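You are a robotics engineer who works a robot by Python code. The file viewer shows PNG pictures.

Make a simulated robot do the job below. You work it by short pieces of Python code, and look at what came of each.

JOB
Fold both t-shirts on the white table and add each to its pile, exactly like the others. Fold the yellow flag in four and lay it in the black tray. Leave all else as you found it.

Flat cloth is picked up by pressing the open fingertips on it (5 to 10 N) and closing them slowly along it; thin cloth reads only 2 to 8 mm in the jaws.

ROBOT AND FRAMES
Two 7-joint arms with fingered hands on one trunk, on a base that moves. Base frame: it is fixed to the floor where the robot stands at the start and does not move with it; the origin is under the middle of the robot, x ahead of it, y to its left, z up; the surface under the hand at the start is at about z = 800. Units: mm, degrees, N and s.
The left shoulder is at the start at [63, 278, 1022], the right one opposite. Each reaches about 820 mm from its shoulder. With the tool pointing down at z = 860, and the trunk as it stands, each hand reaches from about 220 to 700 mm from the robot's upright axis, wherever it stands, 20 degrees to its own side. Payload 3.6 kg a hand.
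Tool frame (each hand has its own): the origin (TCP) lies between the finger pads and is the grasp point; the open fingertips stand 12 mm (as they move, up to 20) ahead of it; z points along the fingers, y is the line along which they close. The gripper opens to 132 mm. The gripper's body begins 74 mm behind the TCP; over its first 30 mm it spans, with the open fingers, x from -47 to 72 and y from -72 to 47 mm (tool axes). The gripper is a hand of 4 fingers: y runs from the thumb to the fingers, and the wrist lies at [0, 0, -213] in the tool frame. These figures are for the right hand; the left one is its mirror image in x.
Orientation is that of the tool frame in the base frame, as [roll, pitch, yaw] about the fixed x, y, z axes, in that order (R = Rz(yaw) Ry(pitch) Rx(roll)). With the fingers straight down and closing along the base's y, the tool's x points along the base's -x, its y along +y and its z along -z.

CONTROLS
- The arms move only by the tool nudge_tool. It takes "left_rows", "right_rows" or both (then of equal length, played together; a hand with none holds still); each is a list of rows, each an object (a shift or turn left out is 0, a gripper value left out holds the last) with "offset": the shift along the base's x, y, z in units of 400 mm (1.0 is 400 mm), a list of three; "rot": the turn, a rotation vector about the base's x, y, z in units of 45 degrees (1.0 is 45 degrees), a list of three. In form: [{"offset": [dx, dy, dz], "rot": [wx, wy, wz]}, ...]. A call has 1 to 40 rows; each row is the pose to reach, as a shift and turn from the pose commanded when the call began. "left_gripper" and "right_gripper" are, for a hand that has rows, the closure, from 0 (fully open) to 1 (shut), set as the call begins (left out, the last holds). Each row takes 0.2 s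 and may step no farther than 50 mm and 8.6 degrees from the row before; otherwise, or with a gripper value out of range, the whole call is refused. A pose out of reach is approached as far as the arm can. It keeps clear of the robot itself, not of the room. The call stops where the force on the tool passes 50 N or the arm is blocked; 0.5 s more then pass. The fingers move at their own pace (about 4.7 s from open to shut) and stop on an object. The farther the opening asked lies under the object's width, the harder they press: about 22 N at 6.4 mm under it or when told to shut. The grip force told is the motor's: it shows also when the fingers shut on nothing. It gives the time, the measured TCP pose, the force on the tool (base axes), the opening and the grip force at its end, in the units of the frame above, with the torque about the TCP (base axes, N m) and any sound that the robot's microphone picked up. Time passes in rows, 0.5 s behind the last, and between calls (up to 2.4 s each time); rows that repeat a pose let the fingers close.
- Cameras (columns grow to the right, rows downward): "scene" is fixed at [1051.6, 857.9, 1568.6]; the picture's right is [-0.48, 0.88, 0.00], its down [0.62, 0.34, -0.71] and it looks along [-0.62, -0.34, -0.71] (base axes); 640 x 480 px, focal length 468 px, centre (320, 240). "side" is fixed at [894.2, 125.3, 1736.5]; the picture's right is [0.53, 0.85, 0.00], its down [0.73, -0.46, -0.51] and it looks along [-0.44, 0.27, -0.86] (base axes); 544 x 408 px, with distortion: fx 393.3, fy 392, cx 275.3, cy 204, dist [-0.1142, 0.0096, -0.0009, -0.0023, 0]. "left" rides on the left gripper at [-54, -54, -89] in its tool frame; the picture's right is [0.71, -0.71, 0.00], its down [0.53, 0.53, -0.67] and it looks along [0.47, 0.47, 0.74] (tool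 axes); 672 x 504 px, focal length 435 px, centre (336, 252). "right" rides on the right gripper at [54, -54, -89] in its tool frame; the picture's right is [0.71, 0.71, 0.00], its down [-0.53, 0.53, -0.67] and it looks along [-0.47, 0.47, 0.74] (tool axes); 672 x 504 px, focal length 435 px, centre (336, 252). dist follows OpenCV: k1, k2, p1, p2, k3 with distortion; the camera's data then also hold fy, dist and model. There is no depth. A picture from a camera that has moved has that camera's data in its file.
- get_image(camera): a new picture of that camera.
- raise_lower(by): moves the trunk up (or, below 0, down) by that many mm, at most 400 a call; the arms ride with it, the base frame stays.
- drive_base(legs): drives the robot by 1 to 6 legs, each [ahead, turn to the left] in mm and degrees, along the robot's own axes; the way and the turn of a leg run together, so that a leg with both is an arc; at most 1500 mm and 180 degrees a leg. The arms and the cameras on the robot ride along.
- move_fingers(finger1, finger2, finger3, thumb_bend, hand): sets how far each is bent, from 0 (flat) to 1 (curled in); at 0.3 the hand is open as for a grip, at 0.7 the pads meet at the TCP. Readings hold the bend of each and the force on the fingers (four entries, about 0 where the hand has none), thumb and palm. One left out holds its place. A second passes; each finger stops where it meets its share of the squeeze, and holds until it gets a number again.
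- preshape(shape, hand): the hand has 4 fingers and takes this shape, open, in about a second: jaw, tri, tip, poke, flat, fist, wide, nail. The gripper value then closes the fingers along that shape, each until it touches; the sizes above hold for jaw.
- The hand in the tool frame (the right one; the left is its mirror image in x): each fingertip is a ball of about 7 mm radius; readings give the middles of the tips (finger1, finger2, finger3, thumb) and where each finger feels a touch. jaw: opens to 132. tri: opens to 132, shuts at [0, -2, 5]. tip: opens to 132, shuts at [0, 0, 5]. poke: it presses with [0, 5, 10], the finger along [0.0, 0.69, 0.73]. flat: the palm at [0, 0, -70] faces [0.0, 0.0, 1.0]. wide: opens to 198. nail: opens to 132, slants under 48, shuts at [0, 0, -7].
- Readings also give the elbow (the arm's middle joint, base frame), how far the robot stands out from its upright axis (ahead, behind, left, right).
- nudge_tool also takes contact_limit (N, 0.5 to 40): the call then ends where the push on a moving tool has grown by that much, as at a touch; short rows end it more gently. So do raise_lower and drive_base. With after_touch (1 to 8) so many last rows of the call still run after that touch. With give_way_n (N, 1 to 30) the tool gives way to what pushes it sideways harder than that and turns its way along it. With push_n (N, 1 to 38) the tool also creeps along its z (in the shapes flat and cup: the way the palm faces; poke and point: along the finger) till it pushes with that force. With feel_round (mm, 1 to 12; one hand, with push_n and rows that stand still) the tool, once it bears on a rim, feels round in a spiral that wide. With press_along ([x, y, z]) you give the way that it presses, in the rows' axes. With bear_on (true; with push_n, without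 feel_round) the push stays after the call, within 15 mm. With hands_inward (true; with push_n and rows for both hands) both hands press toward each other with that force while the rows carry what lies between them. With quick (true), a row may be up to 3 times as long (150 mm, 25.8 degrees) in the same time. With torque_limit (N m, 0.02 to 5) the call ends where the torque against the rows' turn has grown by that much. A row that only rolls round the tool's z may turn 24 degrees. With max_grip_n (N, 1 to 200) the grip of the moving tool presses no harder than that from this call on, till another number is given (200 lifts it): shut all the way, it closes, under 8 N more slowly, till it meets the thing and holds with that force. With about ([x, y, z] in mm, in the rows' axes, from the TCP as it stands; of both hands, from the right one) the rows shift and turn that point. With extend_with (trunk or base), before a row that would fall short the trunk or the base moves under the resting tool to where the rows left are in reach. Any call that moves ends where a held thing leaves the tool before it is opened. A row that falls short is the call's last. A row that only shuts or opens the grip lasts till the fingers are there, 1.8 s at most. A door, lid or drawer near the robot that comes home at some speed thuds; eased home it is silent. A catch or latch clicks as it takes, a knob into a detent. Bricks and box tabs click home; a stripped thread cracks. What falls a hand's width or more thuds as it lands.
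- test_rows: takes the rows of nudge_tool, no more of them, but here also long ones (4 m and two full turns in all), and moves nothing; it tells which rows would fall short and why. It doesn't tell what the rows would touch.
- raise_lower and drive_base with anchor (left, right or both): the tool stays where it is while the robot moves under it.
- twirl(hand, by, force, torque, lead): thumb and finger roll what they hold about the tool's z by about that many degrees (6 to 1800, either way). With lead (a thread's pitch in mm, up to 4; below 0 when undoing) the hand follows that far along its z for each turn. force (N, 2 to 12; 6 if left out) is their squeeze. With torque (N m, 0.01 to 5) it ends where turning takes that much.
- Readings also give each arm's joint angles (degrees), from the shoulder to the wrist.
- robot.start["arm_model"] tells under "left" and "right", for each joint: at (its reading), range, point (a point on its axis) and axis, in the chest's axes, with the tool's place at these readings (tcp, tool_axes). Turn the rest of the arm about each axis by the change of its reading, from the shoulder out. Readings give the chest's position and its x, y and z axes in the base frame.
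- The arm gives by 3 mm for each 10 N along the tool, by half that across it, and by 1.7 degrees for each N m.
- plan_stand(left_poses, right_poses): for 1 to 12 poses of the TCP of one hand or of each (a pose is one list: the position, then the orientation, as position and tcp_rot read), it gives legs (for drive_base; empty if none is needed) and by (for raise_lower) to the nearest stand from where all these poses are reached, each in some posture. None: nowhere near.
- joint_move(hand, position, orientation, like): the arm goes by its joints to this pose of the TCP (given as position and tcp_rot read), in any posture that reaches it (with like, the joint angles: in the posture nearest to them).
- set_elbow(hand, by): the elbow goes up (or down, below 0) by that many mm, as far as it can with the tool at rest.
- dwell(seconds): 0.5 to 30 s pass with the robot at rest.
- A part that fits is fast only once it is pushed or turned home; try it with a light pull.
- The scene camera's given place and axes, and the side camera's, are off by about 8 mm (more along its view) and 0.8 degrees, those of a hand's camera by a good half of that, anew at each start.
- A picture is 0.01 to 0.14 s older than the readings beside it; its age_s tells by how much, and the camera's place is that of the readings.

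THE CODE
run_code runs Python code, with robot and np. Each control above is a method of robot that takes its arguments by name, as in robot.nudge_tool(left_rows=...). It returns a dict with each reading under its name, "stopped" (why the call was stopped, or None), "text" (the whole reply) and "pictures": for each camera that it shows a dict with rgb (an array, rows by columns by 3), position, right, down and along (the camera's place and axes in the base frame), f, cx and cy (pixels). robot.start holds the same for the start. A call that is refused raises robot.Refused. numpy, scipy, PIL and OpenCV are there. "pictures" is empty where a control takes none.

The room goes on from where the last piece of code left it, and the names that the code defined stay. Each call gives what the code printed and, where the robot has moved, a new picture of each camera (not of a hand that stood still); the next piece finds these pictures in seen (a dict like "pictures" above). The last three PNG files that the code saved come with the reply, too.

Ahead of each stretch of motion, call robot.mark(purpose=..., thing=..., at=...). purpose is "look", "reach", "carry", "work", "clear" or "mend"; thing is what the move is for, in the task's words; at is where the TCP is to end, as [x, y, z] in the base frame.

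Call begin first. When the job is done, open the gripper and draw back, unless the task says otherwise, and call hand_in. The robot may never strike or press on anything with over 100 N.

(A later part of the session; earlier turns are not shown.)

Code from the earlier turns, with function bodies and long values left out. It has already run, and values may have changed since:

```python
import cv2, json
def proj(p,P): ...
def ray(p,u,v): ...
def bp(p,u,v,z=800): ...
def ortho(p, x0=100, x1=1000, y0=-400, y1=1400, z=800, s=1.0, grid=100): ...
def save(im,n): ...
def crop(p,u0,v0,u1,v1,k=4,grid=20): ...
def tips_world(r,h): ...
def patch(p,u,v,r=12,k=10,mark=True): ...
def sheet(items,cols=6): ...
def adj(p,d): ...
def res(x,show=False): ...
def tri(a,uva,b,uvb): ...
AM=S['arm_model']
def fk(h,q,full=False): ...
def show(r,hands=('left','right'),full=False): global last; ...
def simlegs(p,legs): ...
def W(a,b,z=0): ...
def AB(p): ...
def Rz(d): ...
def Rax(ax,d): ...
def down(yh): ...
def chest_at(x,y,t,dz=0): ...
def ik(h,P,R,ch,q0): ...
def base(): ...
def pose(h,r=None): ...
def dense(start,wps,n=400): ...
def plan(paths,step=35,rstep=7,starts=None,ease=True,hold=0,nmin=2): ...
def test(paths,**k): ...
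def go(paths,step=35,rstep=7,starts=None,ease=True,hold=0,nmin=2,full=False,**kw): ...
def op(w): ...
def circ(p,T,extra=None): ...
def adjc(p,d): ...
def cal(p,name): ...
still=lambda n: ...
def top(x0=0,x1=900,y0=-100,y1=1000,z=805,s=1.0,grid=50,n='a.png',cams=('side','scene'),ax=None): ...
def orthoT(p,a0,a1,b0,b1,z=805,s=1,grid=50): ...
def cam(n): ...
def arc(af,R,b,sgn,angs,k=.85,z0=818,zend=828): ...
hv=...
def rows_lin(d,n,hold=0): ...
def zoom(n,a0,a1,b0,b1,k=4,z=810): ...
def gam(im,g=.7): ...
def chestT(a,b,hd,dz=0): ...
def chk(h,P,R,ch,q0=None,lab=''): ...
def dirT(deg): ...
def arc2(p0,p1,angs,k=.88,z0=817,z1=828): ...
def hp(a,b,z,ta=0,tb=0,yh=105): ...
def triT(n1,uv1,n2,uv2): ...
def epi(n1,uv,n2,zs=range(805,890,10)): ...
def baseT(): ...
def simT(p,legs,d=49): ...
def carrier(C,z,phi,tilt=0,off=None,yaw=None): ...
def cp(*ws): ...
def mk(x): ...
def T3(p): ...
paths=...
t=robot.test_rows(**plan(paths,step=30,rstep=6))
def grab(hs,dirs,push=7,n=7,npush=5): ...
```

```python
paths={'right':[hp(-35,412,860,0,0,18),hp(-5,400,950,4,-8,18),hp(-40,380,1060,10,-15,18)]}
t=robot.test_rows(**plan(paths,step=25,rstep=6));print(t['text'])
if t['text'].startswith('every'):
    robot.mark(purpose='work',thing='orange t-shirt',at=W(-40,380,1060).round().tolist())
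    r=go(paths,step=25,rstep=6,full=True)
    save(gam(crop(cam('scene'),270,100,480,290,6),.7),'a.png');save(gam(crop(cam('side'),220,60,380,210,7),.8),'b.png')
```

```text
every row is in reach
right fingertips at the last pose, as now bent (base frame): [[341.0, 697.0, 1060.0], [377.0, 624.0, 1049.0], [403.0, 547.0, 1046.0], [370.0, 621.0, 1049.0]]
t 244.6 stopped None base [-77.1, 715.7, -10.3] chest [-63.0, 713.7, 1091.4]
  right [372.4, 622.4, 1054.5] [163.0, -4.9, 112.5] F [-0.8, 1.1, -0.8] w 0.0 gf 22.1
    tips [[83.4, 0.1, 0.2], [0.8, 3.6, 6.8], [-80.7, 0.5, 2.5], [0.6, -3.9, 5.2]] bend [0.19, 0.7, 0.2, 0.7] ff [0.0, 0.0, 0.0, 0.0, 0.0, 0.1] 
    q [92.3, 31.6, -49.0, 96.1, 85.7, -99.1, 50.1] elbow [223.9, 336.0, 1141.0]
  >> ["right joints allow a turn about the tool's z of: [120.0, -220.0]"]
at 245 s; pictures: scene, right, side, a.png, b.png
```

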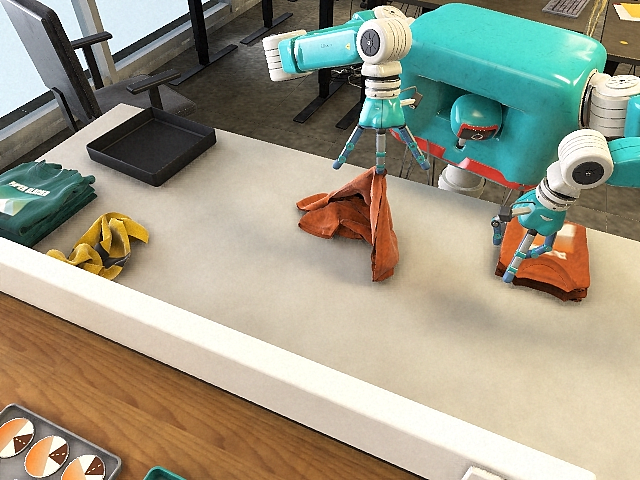

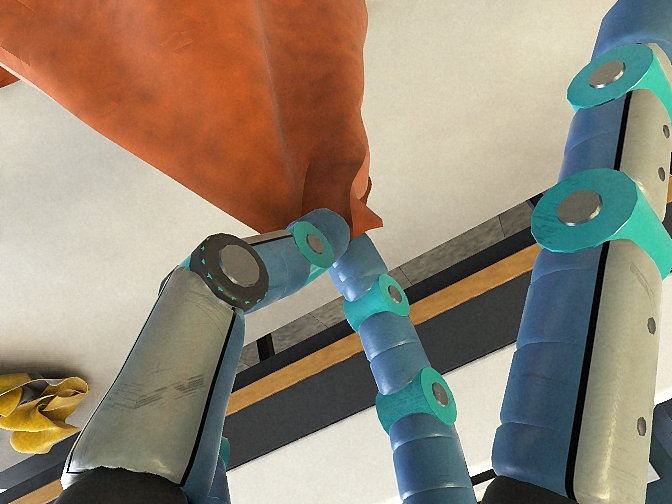

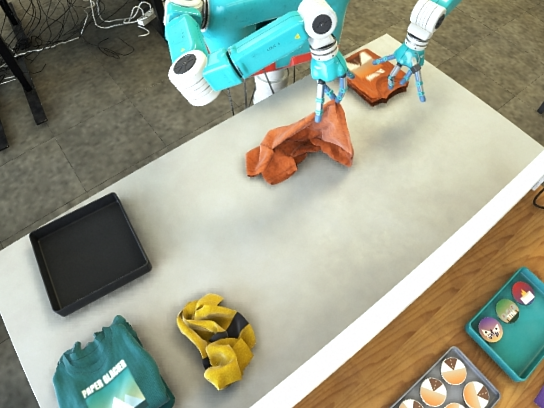

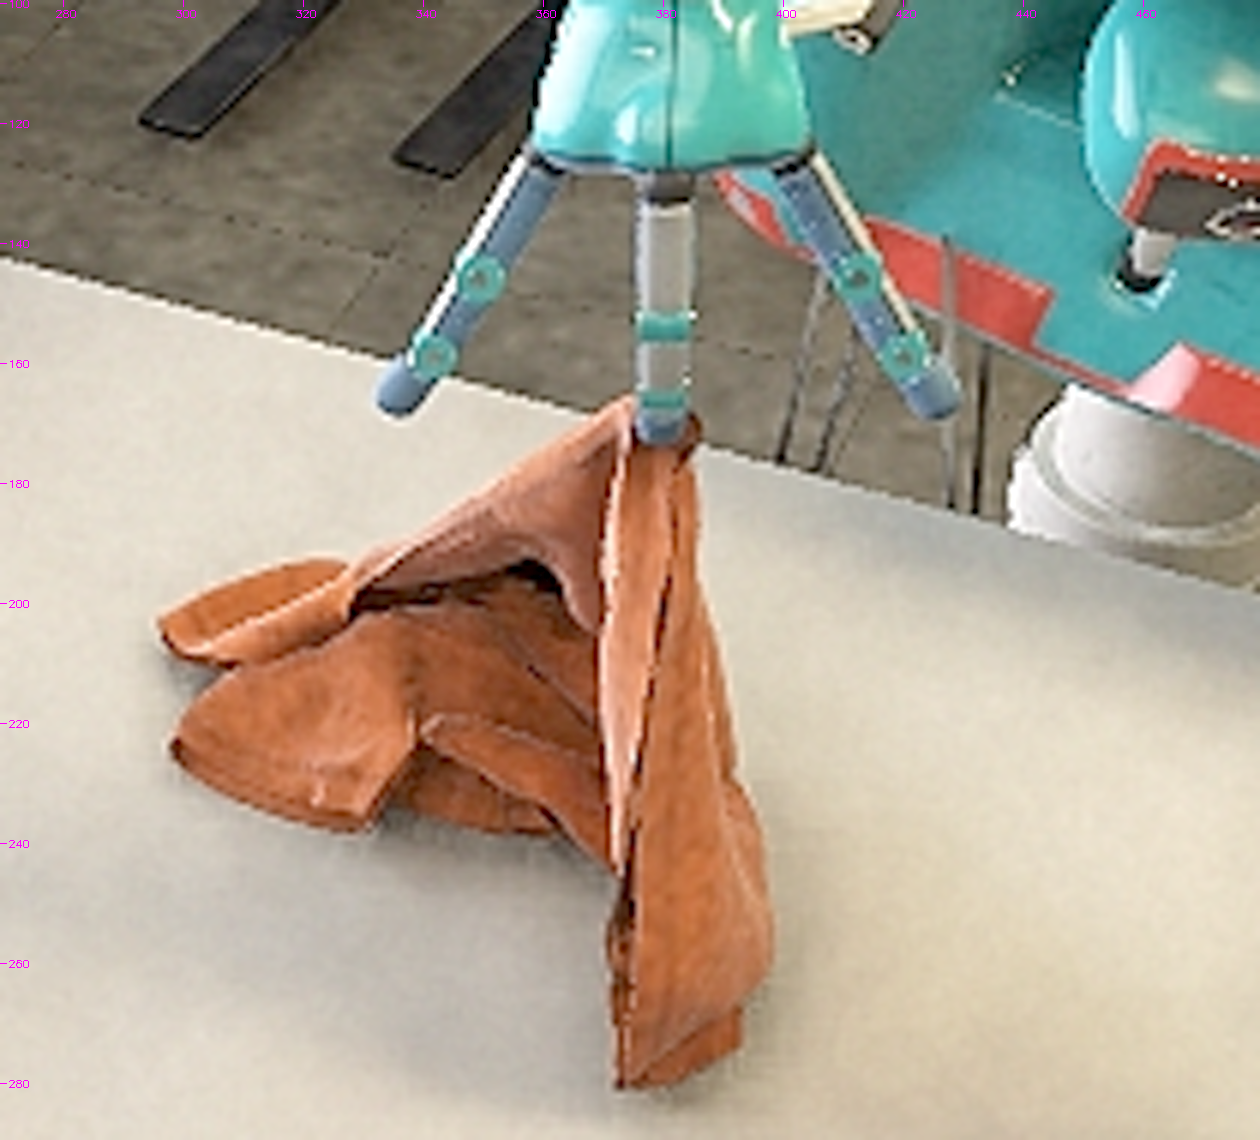

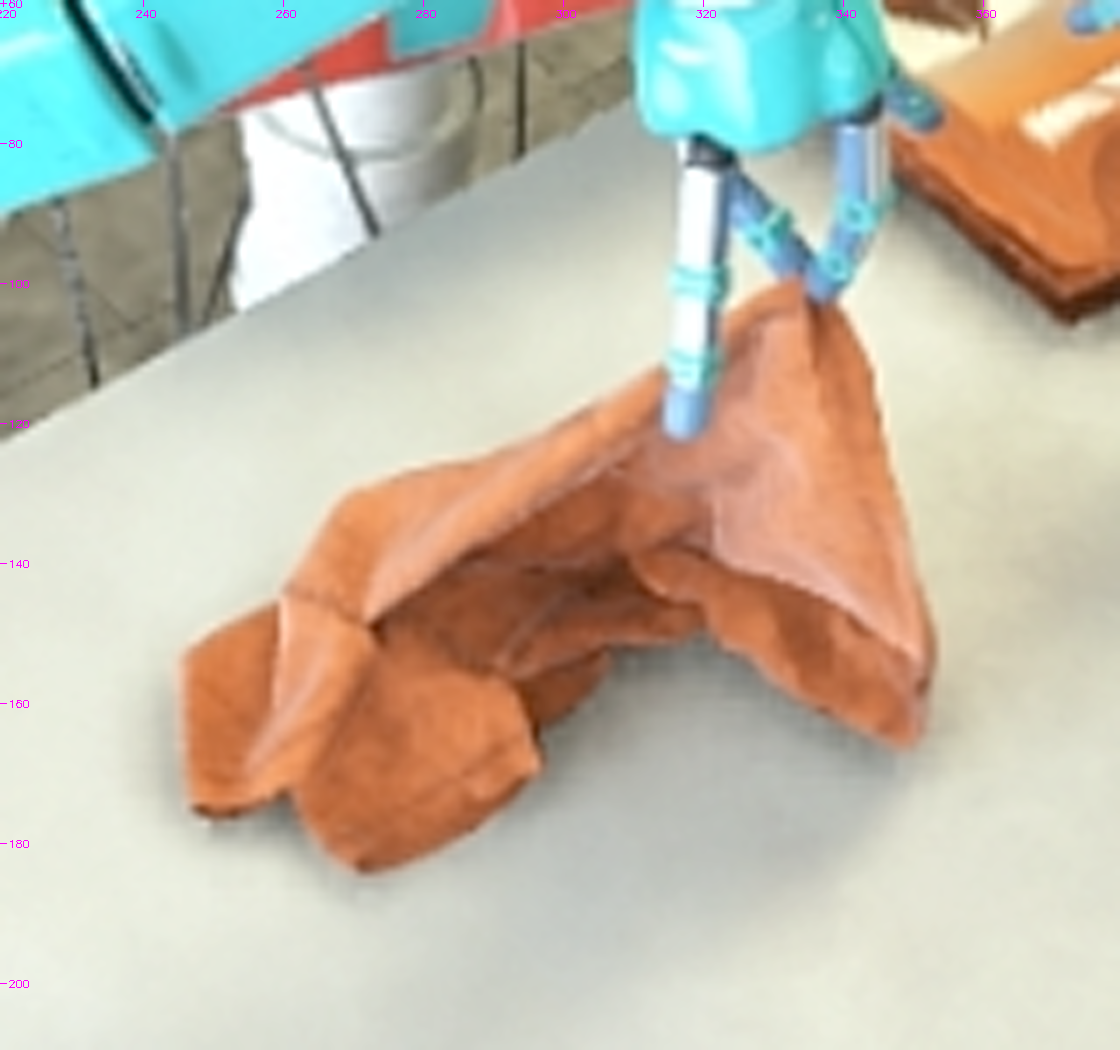

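```python
print(triT('scene',(372,280),'side',(349,166)))
paths={'right':[hp(0,410,1130,14,-28,18),hp(30,440,1170,18,-36,18)]}
t=robot.test_rows(**plan(paths,step=25,rstep=6));print(t['text'])
if t['text'].startswith('every'):
    r=go(paths,step=25,rstep=6,full=True)
    save(gam(crop(cam('scene'),290,90,500,320,5),.7),'a.png');save(gam(crop(cam('side'),260,40,420,210,6),.8),'b.png')
```

```text
(array([ 27.2, 413. , 815.7]), np.float64(0.9))
every row is in reach
right fingertips at the last pose, as now bent (base frame): [[410.0, 766.0, 1180.0], [444.0, 691.0, 1168.0], [466.0, 613.0, 1159.0], [437.0, 689.0, 1164.0]]
t 246.6 stopped None base [-77.1, 715.7, -10.3] chest [-63.1, 713.6, 1091.4]
  right [438.0, 687.8, 1170.0] [141.0, -6.7, 109.7] F [-0.6, 0.9, -1.4] w 0.0 gf 21.4
    tips [[83.4, 0.1, 0.2], [0.8, 3.6, 6.8], [-80.7, 0.5, 2.5], [0.6, -3.9, 5.2]] bend [0.19, 0.7, 0.2, 0.7] ff [0.0, 0.0, 0.1, 0.1, 0.0, 0.0] 
    q [103.8, 25.2, -46.5, 83.7, 72.6, -89.3, 51.2] elbow [226.9, 389.0, 1195.0]
  >> ["right joints allow a turn about the tool's z of: [140.0, -220.0]"]
at 247 s; pictures: scene, right, side, a.png, b.png
```

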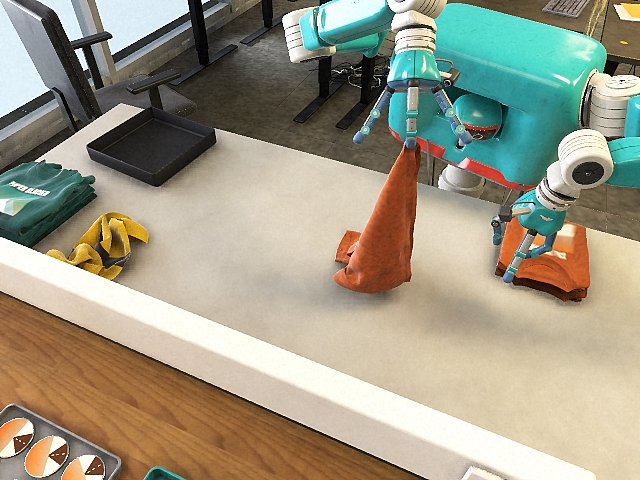

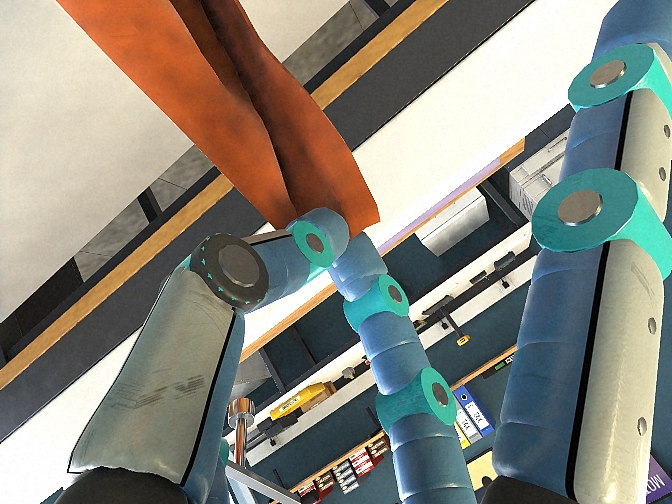

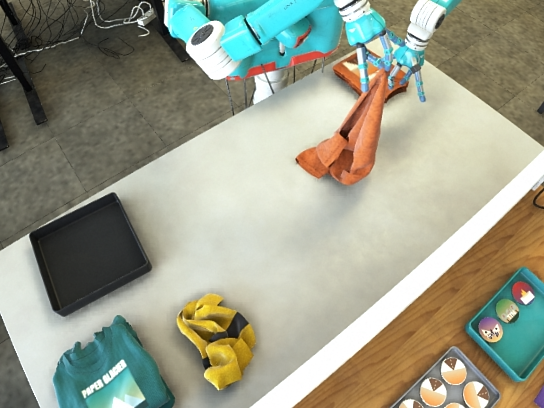

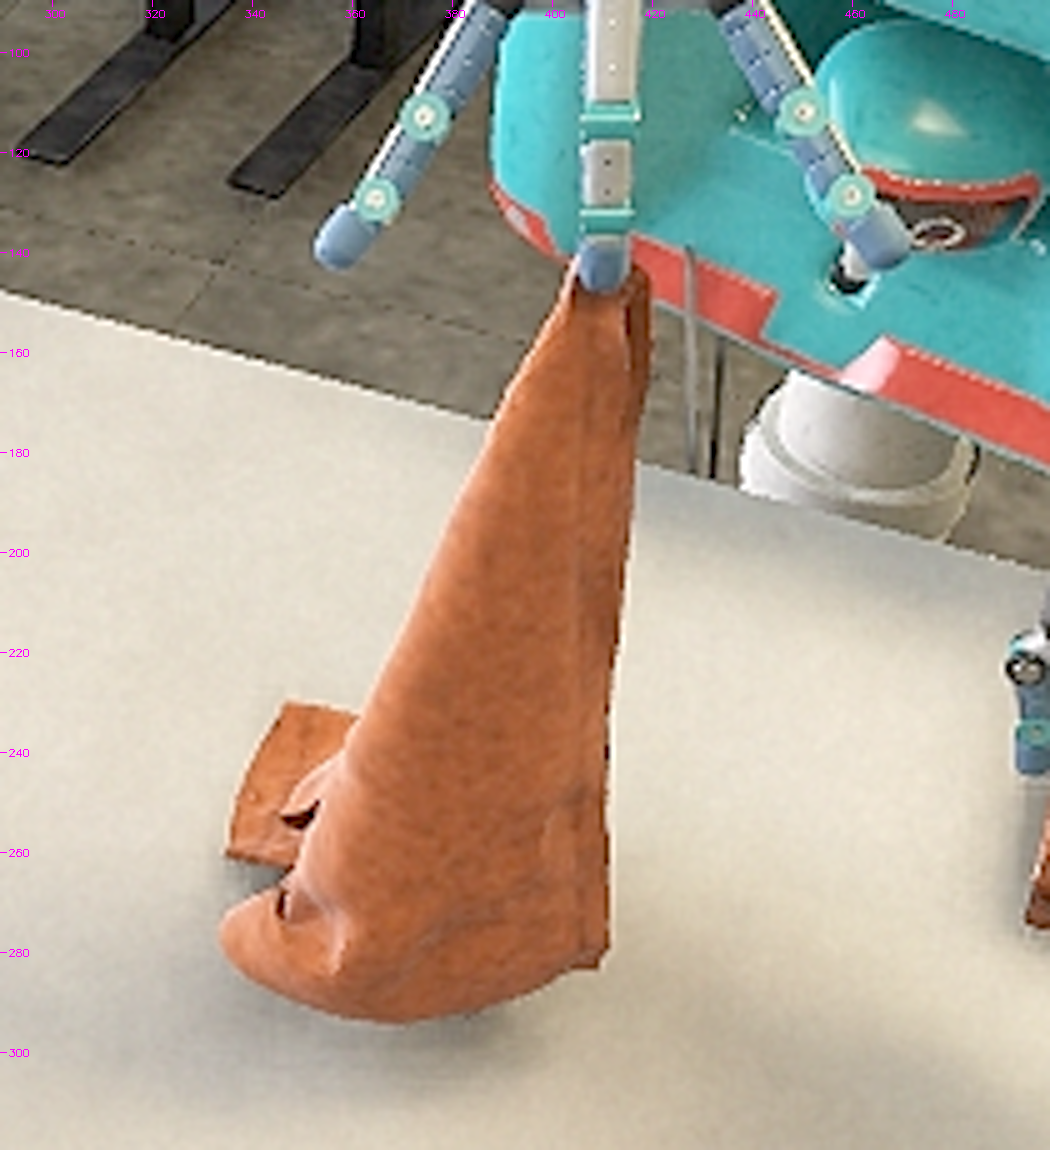

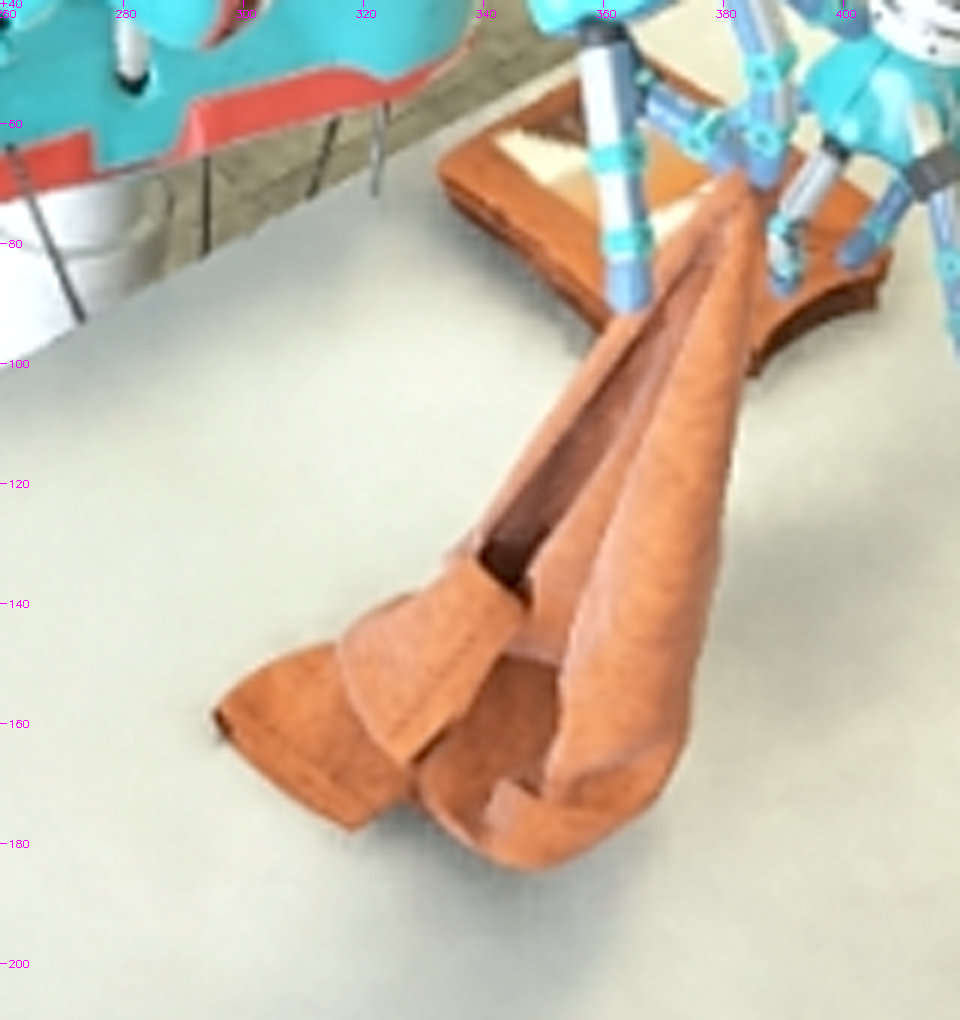

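```python
sc=cam('scene');si=cam('side');G=pose('right')[0]
o,d=ray(sc,409,282)
for t in range(840,1000,20):
    P=o+t*d;print(T3(P),'dist',round(np.linalg.norm(P-G)),'side',proj(si,P).round())
print(triT('scene',(346,268),'side',(343,170)))
paths={'left':[hp(-10,620,945,-22,0,135),hp(25,570,935,-35,0,180)]}
t=robot.test_rows(**plan(paths,step=25,rstep=8));print(t['text'])
if t['text'].startswith('every'):
    robot.mark(purpose='reach',thing='orange t-shirt',at=W(25,570,935).round().tolist())
    r=go(paths,step=25,rstep=8,full=True,left_gripper=op(50))
    save(gam(crop(cam('scene'),290,90,500,320,5),.7),'a.png');save(gam(cv2.resize(cam('left')['rgb'],None,fx=2,fy=2,interpolation=cv2.INTER_CUBIC),.85),'b.png')
```

```text
[105.3 496.6 935.7] dist 253 side [399. 143.]
[ 92.2 495.2 920.6] dist 263 side [394. 144.]
[ 79.1 493.8 905.6] dist 274 side [388. 144.]
[ 66.  492.4 890.6] dist 287 side [383. 145.]
[ 52.9 491.  875.5] dist 300 side [378. 146.]
[ 39.8 489.5 860.5] dist 314 side [374. 147.]
[ 26.7 488.1 845.4] dist 328 side [369. 147.]
[ 13.5 486.7 830.4] dist 343 side [365. 148.]
(array([ 48.3, 362.8, 855.8]), np.float64(8.1))
every row is in reach
left fingertips at the last pose, as now bent (base frame): [[414.0, 898.0, 887.0], [394.0, 813.0, 931.0], [428.0, 745.0, 997.0], [448.0, 818.0, 930.0]]
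t 251.0 stopped None base [-77.1, 715.7, -10.3] chest [-62.6, 713.6, 1089.7]
  left [421.6, 818.5, 934.0] [179.5, -34.5, -84.6] F [-4.8, -1.4, -0.8] w 50.4 gf 0.1
    tips [[-93.5, 0.0, -6.8], [0.7, 30.8, 5.2], [96.1, -0.6, -9.6], [-0.4, -31.3, 5.1]] bend [0.07, 0.55, 0.05, 0.55] ff [0.0, 0.0, 0.0, 0.1, 0.0, 0.1] 
    q [83.0, 74.4, -78.1, 111.1, -67.9, 49.7, 62.4] elbow [259.2, 1182.0, 1152.0]
  >> ["left joints allow a turn about the tool's z of: [240.0, -160.0]"]
at 251 s; pictures: scene, left, side, a.png, b.png
```

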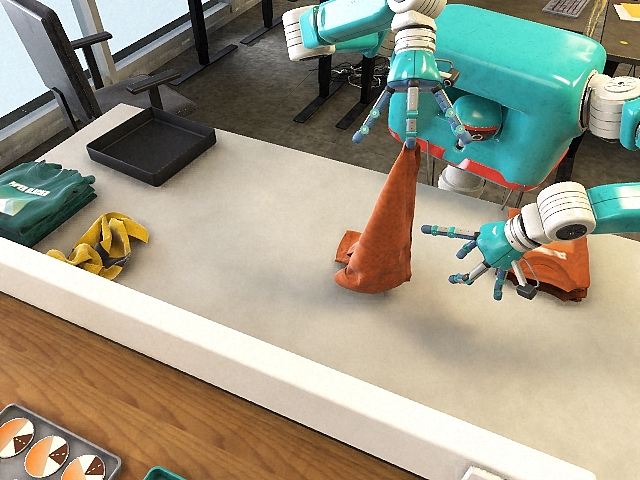

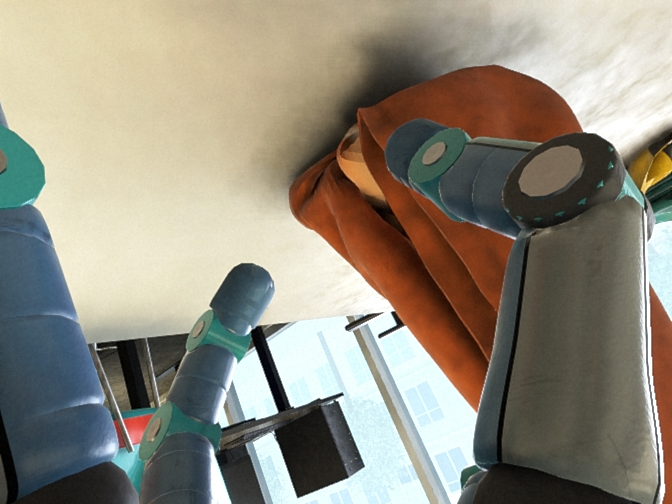

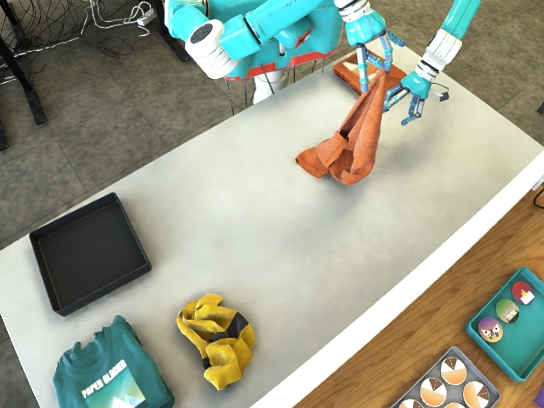

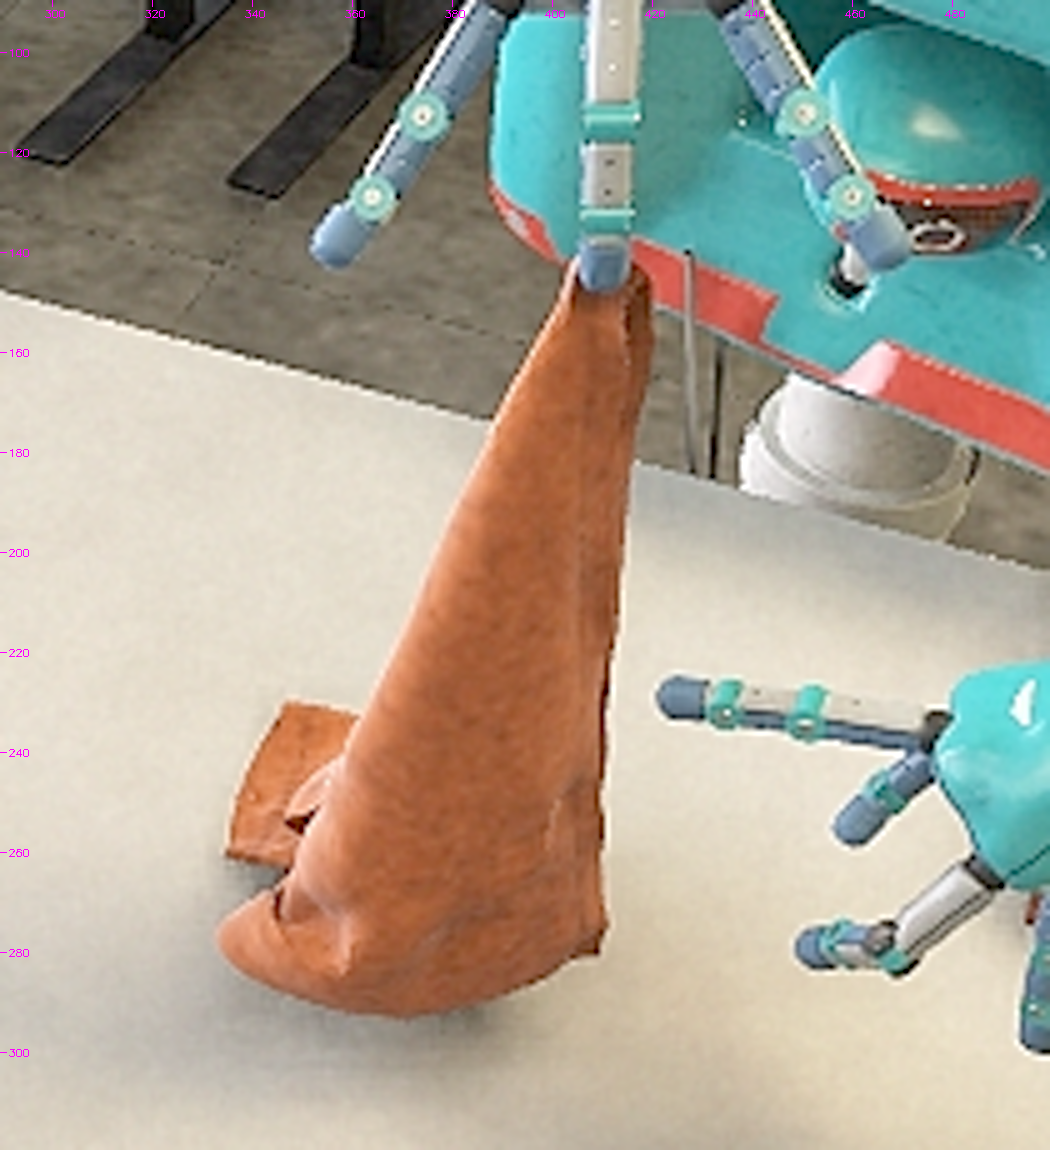

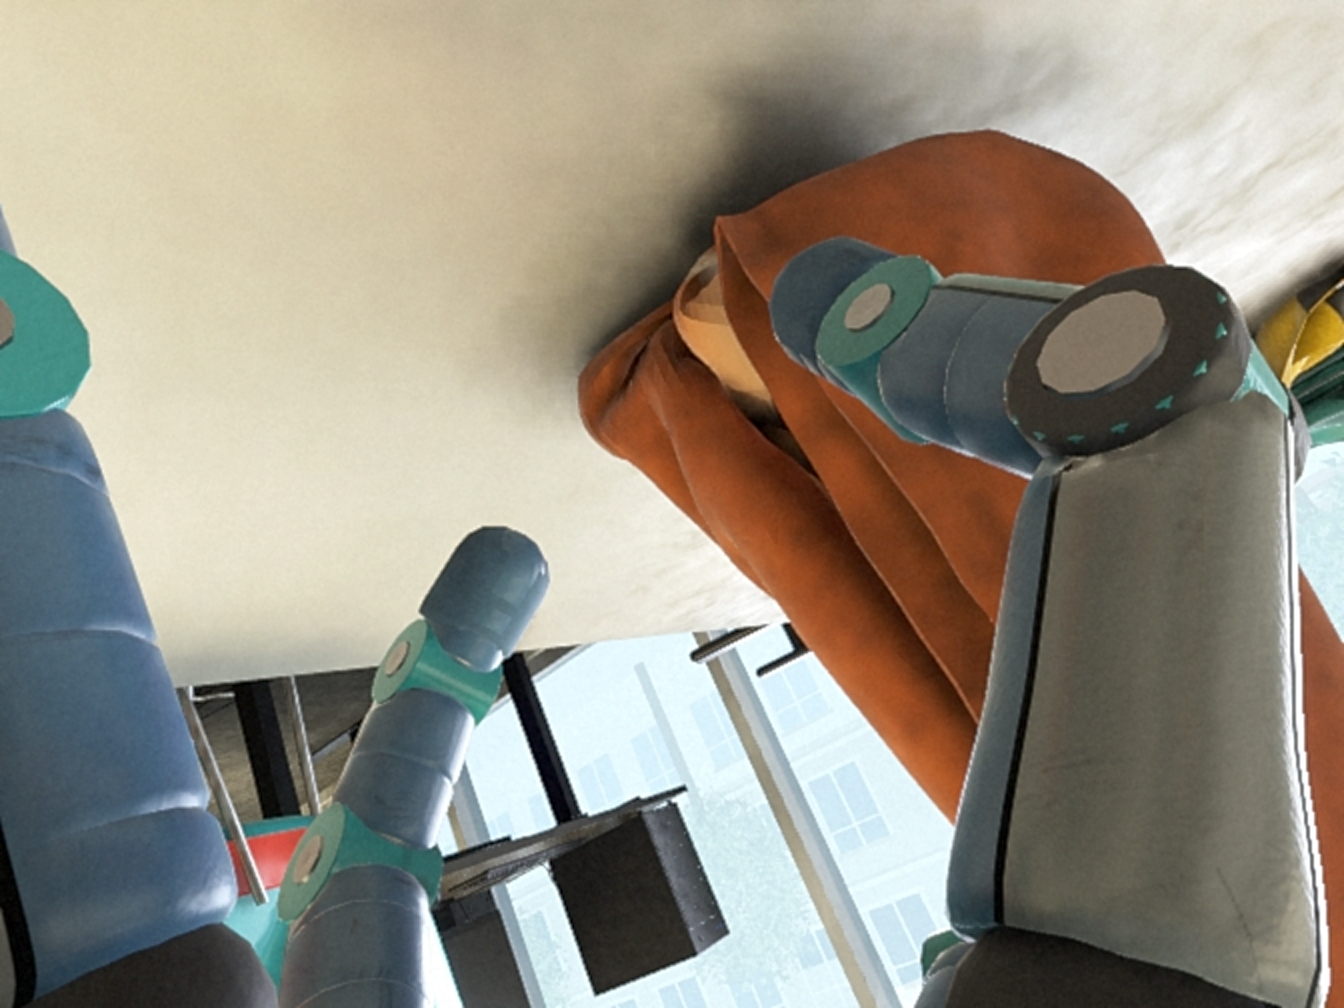

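```python
import inspect
for n in ['scene','side','left']:
    c=cam(n); save(c['rgb'],'/tmp/%s.png'%n) if False else None
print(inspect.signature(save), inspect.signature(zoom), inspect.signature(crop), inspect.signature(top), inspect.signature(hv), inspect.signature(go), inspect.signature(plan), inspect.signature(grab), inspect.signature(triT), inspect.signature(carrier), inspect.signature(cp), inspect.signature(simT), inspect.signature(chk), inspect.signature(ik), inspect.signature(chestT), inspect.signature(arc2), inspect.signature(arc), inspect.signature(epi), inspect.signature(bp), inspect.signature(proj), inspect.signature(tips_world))
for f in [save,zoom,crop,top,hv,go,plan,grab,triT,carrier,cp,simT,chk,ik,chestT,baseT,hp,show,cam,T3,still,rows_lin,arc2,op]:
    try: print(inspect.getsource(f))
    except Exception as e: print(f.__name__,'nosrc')
```

```text
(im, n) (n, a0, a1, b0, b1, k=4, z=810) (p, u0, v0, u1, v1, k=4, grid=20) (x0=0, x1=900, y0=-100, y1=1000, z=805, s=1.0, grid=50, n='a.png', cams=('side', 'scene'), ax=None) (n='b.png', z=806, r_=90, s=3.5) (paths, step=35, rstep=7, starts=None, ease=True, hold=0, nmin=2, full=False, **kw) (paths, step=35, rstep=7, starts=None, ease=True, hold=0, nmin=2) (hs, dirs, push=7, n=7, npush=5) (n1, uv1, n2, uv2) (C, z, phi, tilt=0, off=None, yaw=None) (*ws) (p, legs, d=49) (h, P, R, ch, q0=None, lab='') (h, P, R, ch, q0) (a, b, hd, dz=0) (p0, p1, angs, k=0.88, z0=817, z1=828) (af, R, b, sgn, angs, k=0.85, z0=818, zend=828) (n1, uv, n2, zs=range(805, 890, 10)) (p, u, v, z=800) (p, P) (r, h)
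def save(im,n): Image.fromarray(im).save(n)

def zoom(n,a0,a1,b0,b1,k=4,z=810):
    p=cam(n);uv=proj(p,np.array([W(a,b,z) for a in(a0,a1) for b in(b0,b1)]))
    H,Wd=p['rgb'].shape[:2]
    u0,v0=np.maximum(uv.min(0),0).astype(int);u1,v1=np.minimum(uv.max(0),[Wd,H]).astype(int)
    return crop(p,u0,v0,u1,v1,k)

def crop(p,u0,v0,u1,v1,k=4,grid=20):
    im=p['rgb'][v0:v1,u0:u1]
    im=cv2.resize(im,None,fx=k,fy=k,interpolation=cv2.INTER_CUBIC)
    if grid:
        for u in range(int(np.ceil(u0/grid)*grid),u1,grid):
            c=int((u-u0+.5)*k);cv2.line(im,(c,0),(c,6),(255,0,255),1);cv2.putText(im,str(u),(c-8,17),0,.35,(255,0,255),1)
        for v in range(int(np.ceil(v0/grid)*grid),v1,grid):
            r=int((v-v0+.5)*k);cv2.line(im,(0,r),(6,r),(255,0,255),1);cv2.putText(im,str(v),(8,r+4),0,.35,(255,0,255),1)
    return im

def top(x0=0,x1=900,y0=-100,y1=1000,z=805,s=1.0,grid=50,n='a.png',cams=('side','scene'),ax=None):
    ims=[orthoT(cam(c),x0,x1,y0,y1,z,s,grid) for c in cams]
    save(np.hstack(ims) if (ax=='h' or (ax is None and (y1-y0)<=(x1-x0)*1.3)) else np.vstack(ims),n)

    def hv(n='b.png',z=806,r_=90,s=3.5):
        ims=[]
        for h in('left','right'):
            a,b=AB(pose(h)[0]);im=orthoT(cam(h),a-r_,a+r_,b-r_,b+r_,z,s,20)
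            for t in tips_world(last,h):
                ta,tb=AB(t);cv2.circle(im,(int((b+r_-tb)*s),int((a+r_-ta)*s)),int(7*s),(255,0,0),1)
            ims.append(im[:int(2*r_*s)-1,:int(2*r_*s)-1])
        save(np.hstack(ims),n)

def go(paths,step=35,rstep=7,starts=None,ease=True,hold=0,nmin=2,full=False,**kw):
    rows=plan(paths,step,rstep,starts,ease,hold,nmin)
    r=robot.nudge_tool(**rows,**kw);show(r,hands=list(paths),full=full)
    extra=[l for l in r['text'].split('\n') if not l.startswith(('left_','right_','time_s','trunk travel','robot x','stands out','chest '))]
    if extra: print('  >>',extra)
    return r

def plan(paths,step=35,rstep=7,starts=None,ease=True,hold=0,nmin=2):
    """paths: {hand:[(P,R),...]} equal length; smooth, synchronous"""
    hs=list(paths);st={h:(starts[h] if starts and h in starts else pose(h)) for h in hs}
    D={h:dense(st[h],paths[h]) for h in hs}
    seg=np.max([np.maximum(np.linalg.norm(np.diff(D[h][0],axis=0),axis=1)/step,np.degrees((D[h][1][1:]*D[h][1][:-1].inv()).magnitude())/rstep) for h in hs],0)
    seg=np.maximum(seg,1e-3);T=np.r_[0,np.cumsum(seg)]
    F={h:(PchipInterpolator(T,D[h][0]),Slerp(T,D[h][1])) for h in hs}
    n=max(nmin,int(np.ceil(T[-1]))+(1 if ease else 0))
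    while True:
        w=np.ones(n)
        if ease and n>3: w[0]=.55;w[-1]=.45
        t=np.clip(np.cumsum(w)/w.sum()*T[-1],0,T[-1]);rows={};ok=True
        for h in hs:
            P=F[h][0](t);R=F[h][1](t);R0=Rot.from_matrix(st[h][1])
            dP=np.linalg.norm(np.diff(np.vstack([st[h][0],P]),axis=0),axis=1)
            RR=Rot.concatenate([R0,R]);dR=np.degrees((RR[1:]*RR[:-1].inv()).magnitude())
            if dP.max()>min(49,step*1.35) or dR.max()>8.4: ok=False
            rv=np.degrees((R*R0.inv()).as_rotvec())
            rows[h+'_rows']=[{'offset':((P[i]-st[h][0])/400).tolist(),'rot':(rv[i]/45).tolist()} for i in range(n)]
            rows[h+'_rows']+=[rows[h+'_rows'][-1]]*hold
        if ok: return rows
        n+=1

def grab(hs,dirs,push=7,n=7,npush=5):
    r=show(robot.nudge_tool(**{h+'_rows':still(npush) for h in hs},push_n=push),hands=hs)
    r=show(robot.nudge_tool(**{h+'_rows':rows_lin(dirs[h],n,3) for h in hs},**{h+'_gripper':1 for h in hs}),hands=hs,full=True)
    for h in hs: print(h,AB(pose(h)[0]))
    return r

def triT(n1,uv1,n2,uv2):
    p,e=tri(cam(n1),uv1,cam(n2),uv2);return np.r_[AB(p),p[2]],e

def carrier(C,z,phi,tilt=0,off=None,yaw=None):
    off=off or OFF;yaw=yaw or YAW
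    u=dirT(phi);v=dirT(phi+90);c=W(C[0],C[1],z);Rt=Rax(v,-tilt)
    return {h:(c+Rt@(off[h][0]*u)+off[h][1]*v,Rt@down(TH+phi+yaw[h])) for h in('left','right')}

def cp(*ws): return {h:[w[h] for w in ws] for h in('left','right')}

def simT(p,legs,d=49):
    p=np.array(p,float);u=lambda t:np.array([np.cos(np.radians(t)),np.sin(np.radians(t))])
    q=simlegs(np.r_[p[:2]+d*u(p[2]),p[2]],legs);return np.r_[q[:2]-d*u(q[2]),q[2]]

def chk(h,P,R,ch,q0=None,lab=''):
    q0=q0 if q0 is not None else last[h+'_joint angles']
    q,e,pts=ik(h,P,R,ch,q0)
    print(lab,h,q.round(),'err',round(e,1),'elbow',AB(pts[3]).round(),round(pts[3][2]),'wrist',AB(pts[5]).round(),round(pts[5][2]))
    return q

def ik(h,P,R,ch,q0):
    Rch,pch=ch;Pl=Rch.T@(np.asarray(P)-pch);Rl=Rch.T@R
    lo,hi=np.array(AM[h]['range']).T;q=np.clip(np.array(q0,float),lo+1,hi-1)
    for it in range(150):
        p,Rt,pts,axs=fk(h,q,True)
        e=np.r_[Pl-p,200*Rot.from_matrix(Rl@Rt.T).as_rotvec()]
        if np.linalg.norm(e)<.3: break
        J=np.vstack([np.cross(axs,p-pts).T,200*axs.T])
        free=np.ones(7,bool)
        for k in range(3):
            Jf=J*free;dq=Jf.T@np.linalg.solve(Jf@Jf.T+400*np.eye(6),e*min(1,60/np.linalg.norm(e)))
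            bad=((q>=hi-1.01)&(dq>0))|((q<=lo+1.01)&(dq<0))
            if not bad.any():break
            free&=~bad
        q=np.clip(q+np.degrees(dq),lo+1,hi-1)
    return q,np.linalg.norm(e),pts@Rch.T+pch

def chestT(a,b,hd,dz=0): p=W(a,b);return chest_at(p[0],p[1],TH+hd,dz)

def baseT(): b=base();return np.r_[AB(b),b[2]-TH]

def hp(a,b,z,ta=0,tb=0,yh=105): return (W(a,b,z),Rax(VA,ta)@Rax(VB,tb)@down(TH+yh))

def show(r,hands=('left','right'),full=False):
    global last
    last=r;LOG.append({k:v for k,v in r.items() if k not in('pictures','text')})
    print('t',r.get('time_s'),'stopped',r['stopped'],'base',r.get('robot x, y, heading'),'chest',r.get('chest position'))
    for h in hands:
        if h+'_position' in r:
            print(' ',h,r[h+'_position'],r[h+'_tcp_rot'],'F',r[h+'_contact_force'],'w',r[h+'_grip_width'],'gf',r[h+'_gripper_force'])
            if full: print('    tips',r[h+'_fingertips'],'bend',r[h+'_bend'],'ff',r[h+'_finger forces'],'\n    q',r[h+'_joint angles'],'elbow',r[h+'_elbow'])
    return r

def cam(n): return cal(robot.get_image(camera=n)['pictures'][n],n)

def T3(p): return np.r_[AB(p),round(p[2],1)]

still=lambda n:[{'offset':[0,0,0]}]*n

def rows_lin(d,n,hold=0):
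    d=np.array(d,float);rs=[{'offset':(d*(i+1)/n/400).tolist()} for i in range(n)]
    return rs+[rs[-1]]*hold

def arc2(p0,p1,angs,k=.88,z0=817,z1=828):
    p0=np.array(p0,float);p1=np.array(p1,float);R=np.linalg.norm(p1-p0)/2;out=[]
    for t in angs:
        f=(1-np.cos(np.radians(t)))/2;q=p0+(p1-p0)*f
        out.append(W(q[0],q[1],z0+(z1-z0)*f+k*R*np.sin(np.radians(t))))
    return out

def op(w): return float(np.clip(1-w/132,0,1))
at 251 s; pictures: none, as the robot has not moved
```

```python
save(cv2.resize(cam('scene')['rgb'],None,fx=2,fy=2,interpolation=cv2.INTER_CUBIC),'a.png')
save(cv2.resize(cam('side')['rgb'],None,fx=2,fy=2,interpolation=cv2.INTER_CUBIC),'b.png')
save(np.hstack([cam('left')['rgb'],cam('right')['rgb']]),'c.png')
print(triT('left',(360,108),'scene',(408,280)))
print(baseT(), [T3(pose(h)[0]) for h in ('left','right')])
print(last['left_joint angles'],last['right_joint angles'])
print([T3(t) for t in tips_world(last,'left')])
print(AM['left']['range'],AM['right']['range'])
```

```text
(array([ 24.8, 485. , 849.1]), np.float64(1.3))
[-480.4  512.4  -15.4] [array([ 25.4, 570.5, 934. ]), array([  30.2,  439.8, 1170.3])]
[83.0, 74.4, -78.1, 111.1, -67.9, 49.7, 62.4] [104.6, 25.6, -47.4, 83.4, 73.6, -88.6, 51.3]
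[array([ 25.1, 651.4, 886.6]), array([ -5.4, 567. , 930.3]), array([ 26.5, 496.7, 996.3]), array([ 56.7, 567.9, 929.3])]
[[-66.0, 170.0], [-23.0, 147.0], [-147.0, 147.0], [2.0, 144.0], [-164.0, 164.0], [-115.0, 115.0], [-172.0, 172.0]] [[-66.0, 170.0], [-23.0, 147.0], [-147.0, 147.0], [2.0, 144.0], [-164.0, 164.0], [-115.0, 115.0], [-172.0, 172.0]]
at 251 s; pictures: a.png, b.png, c.png
```

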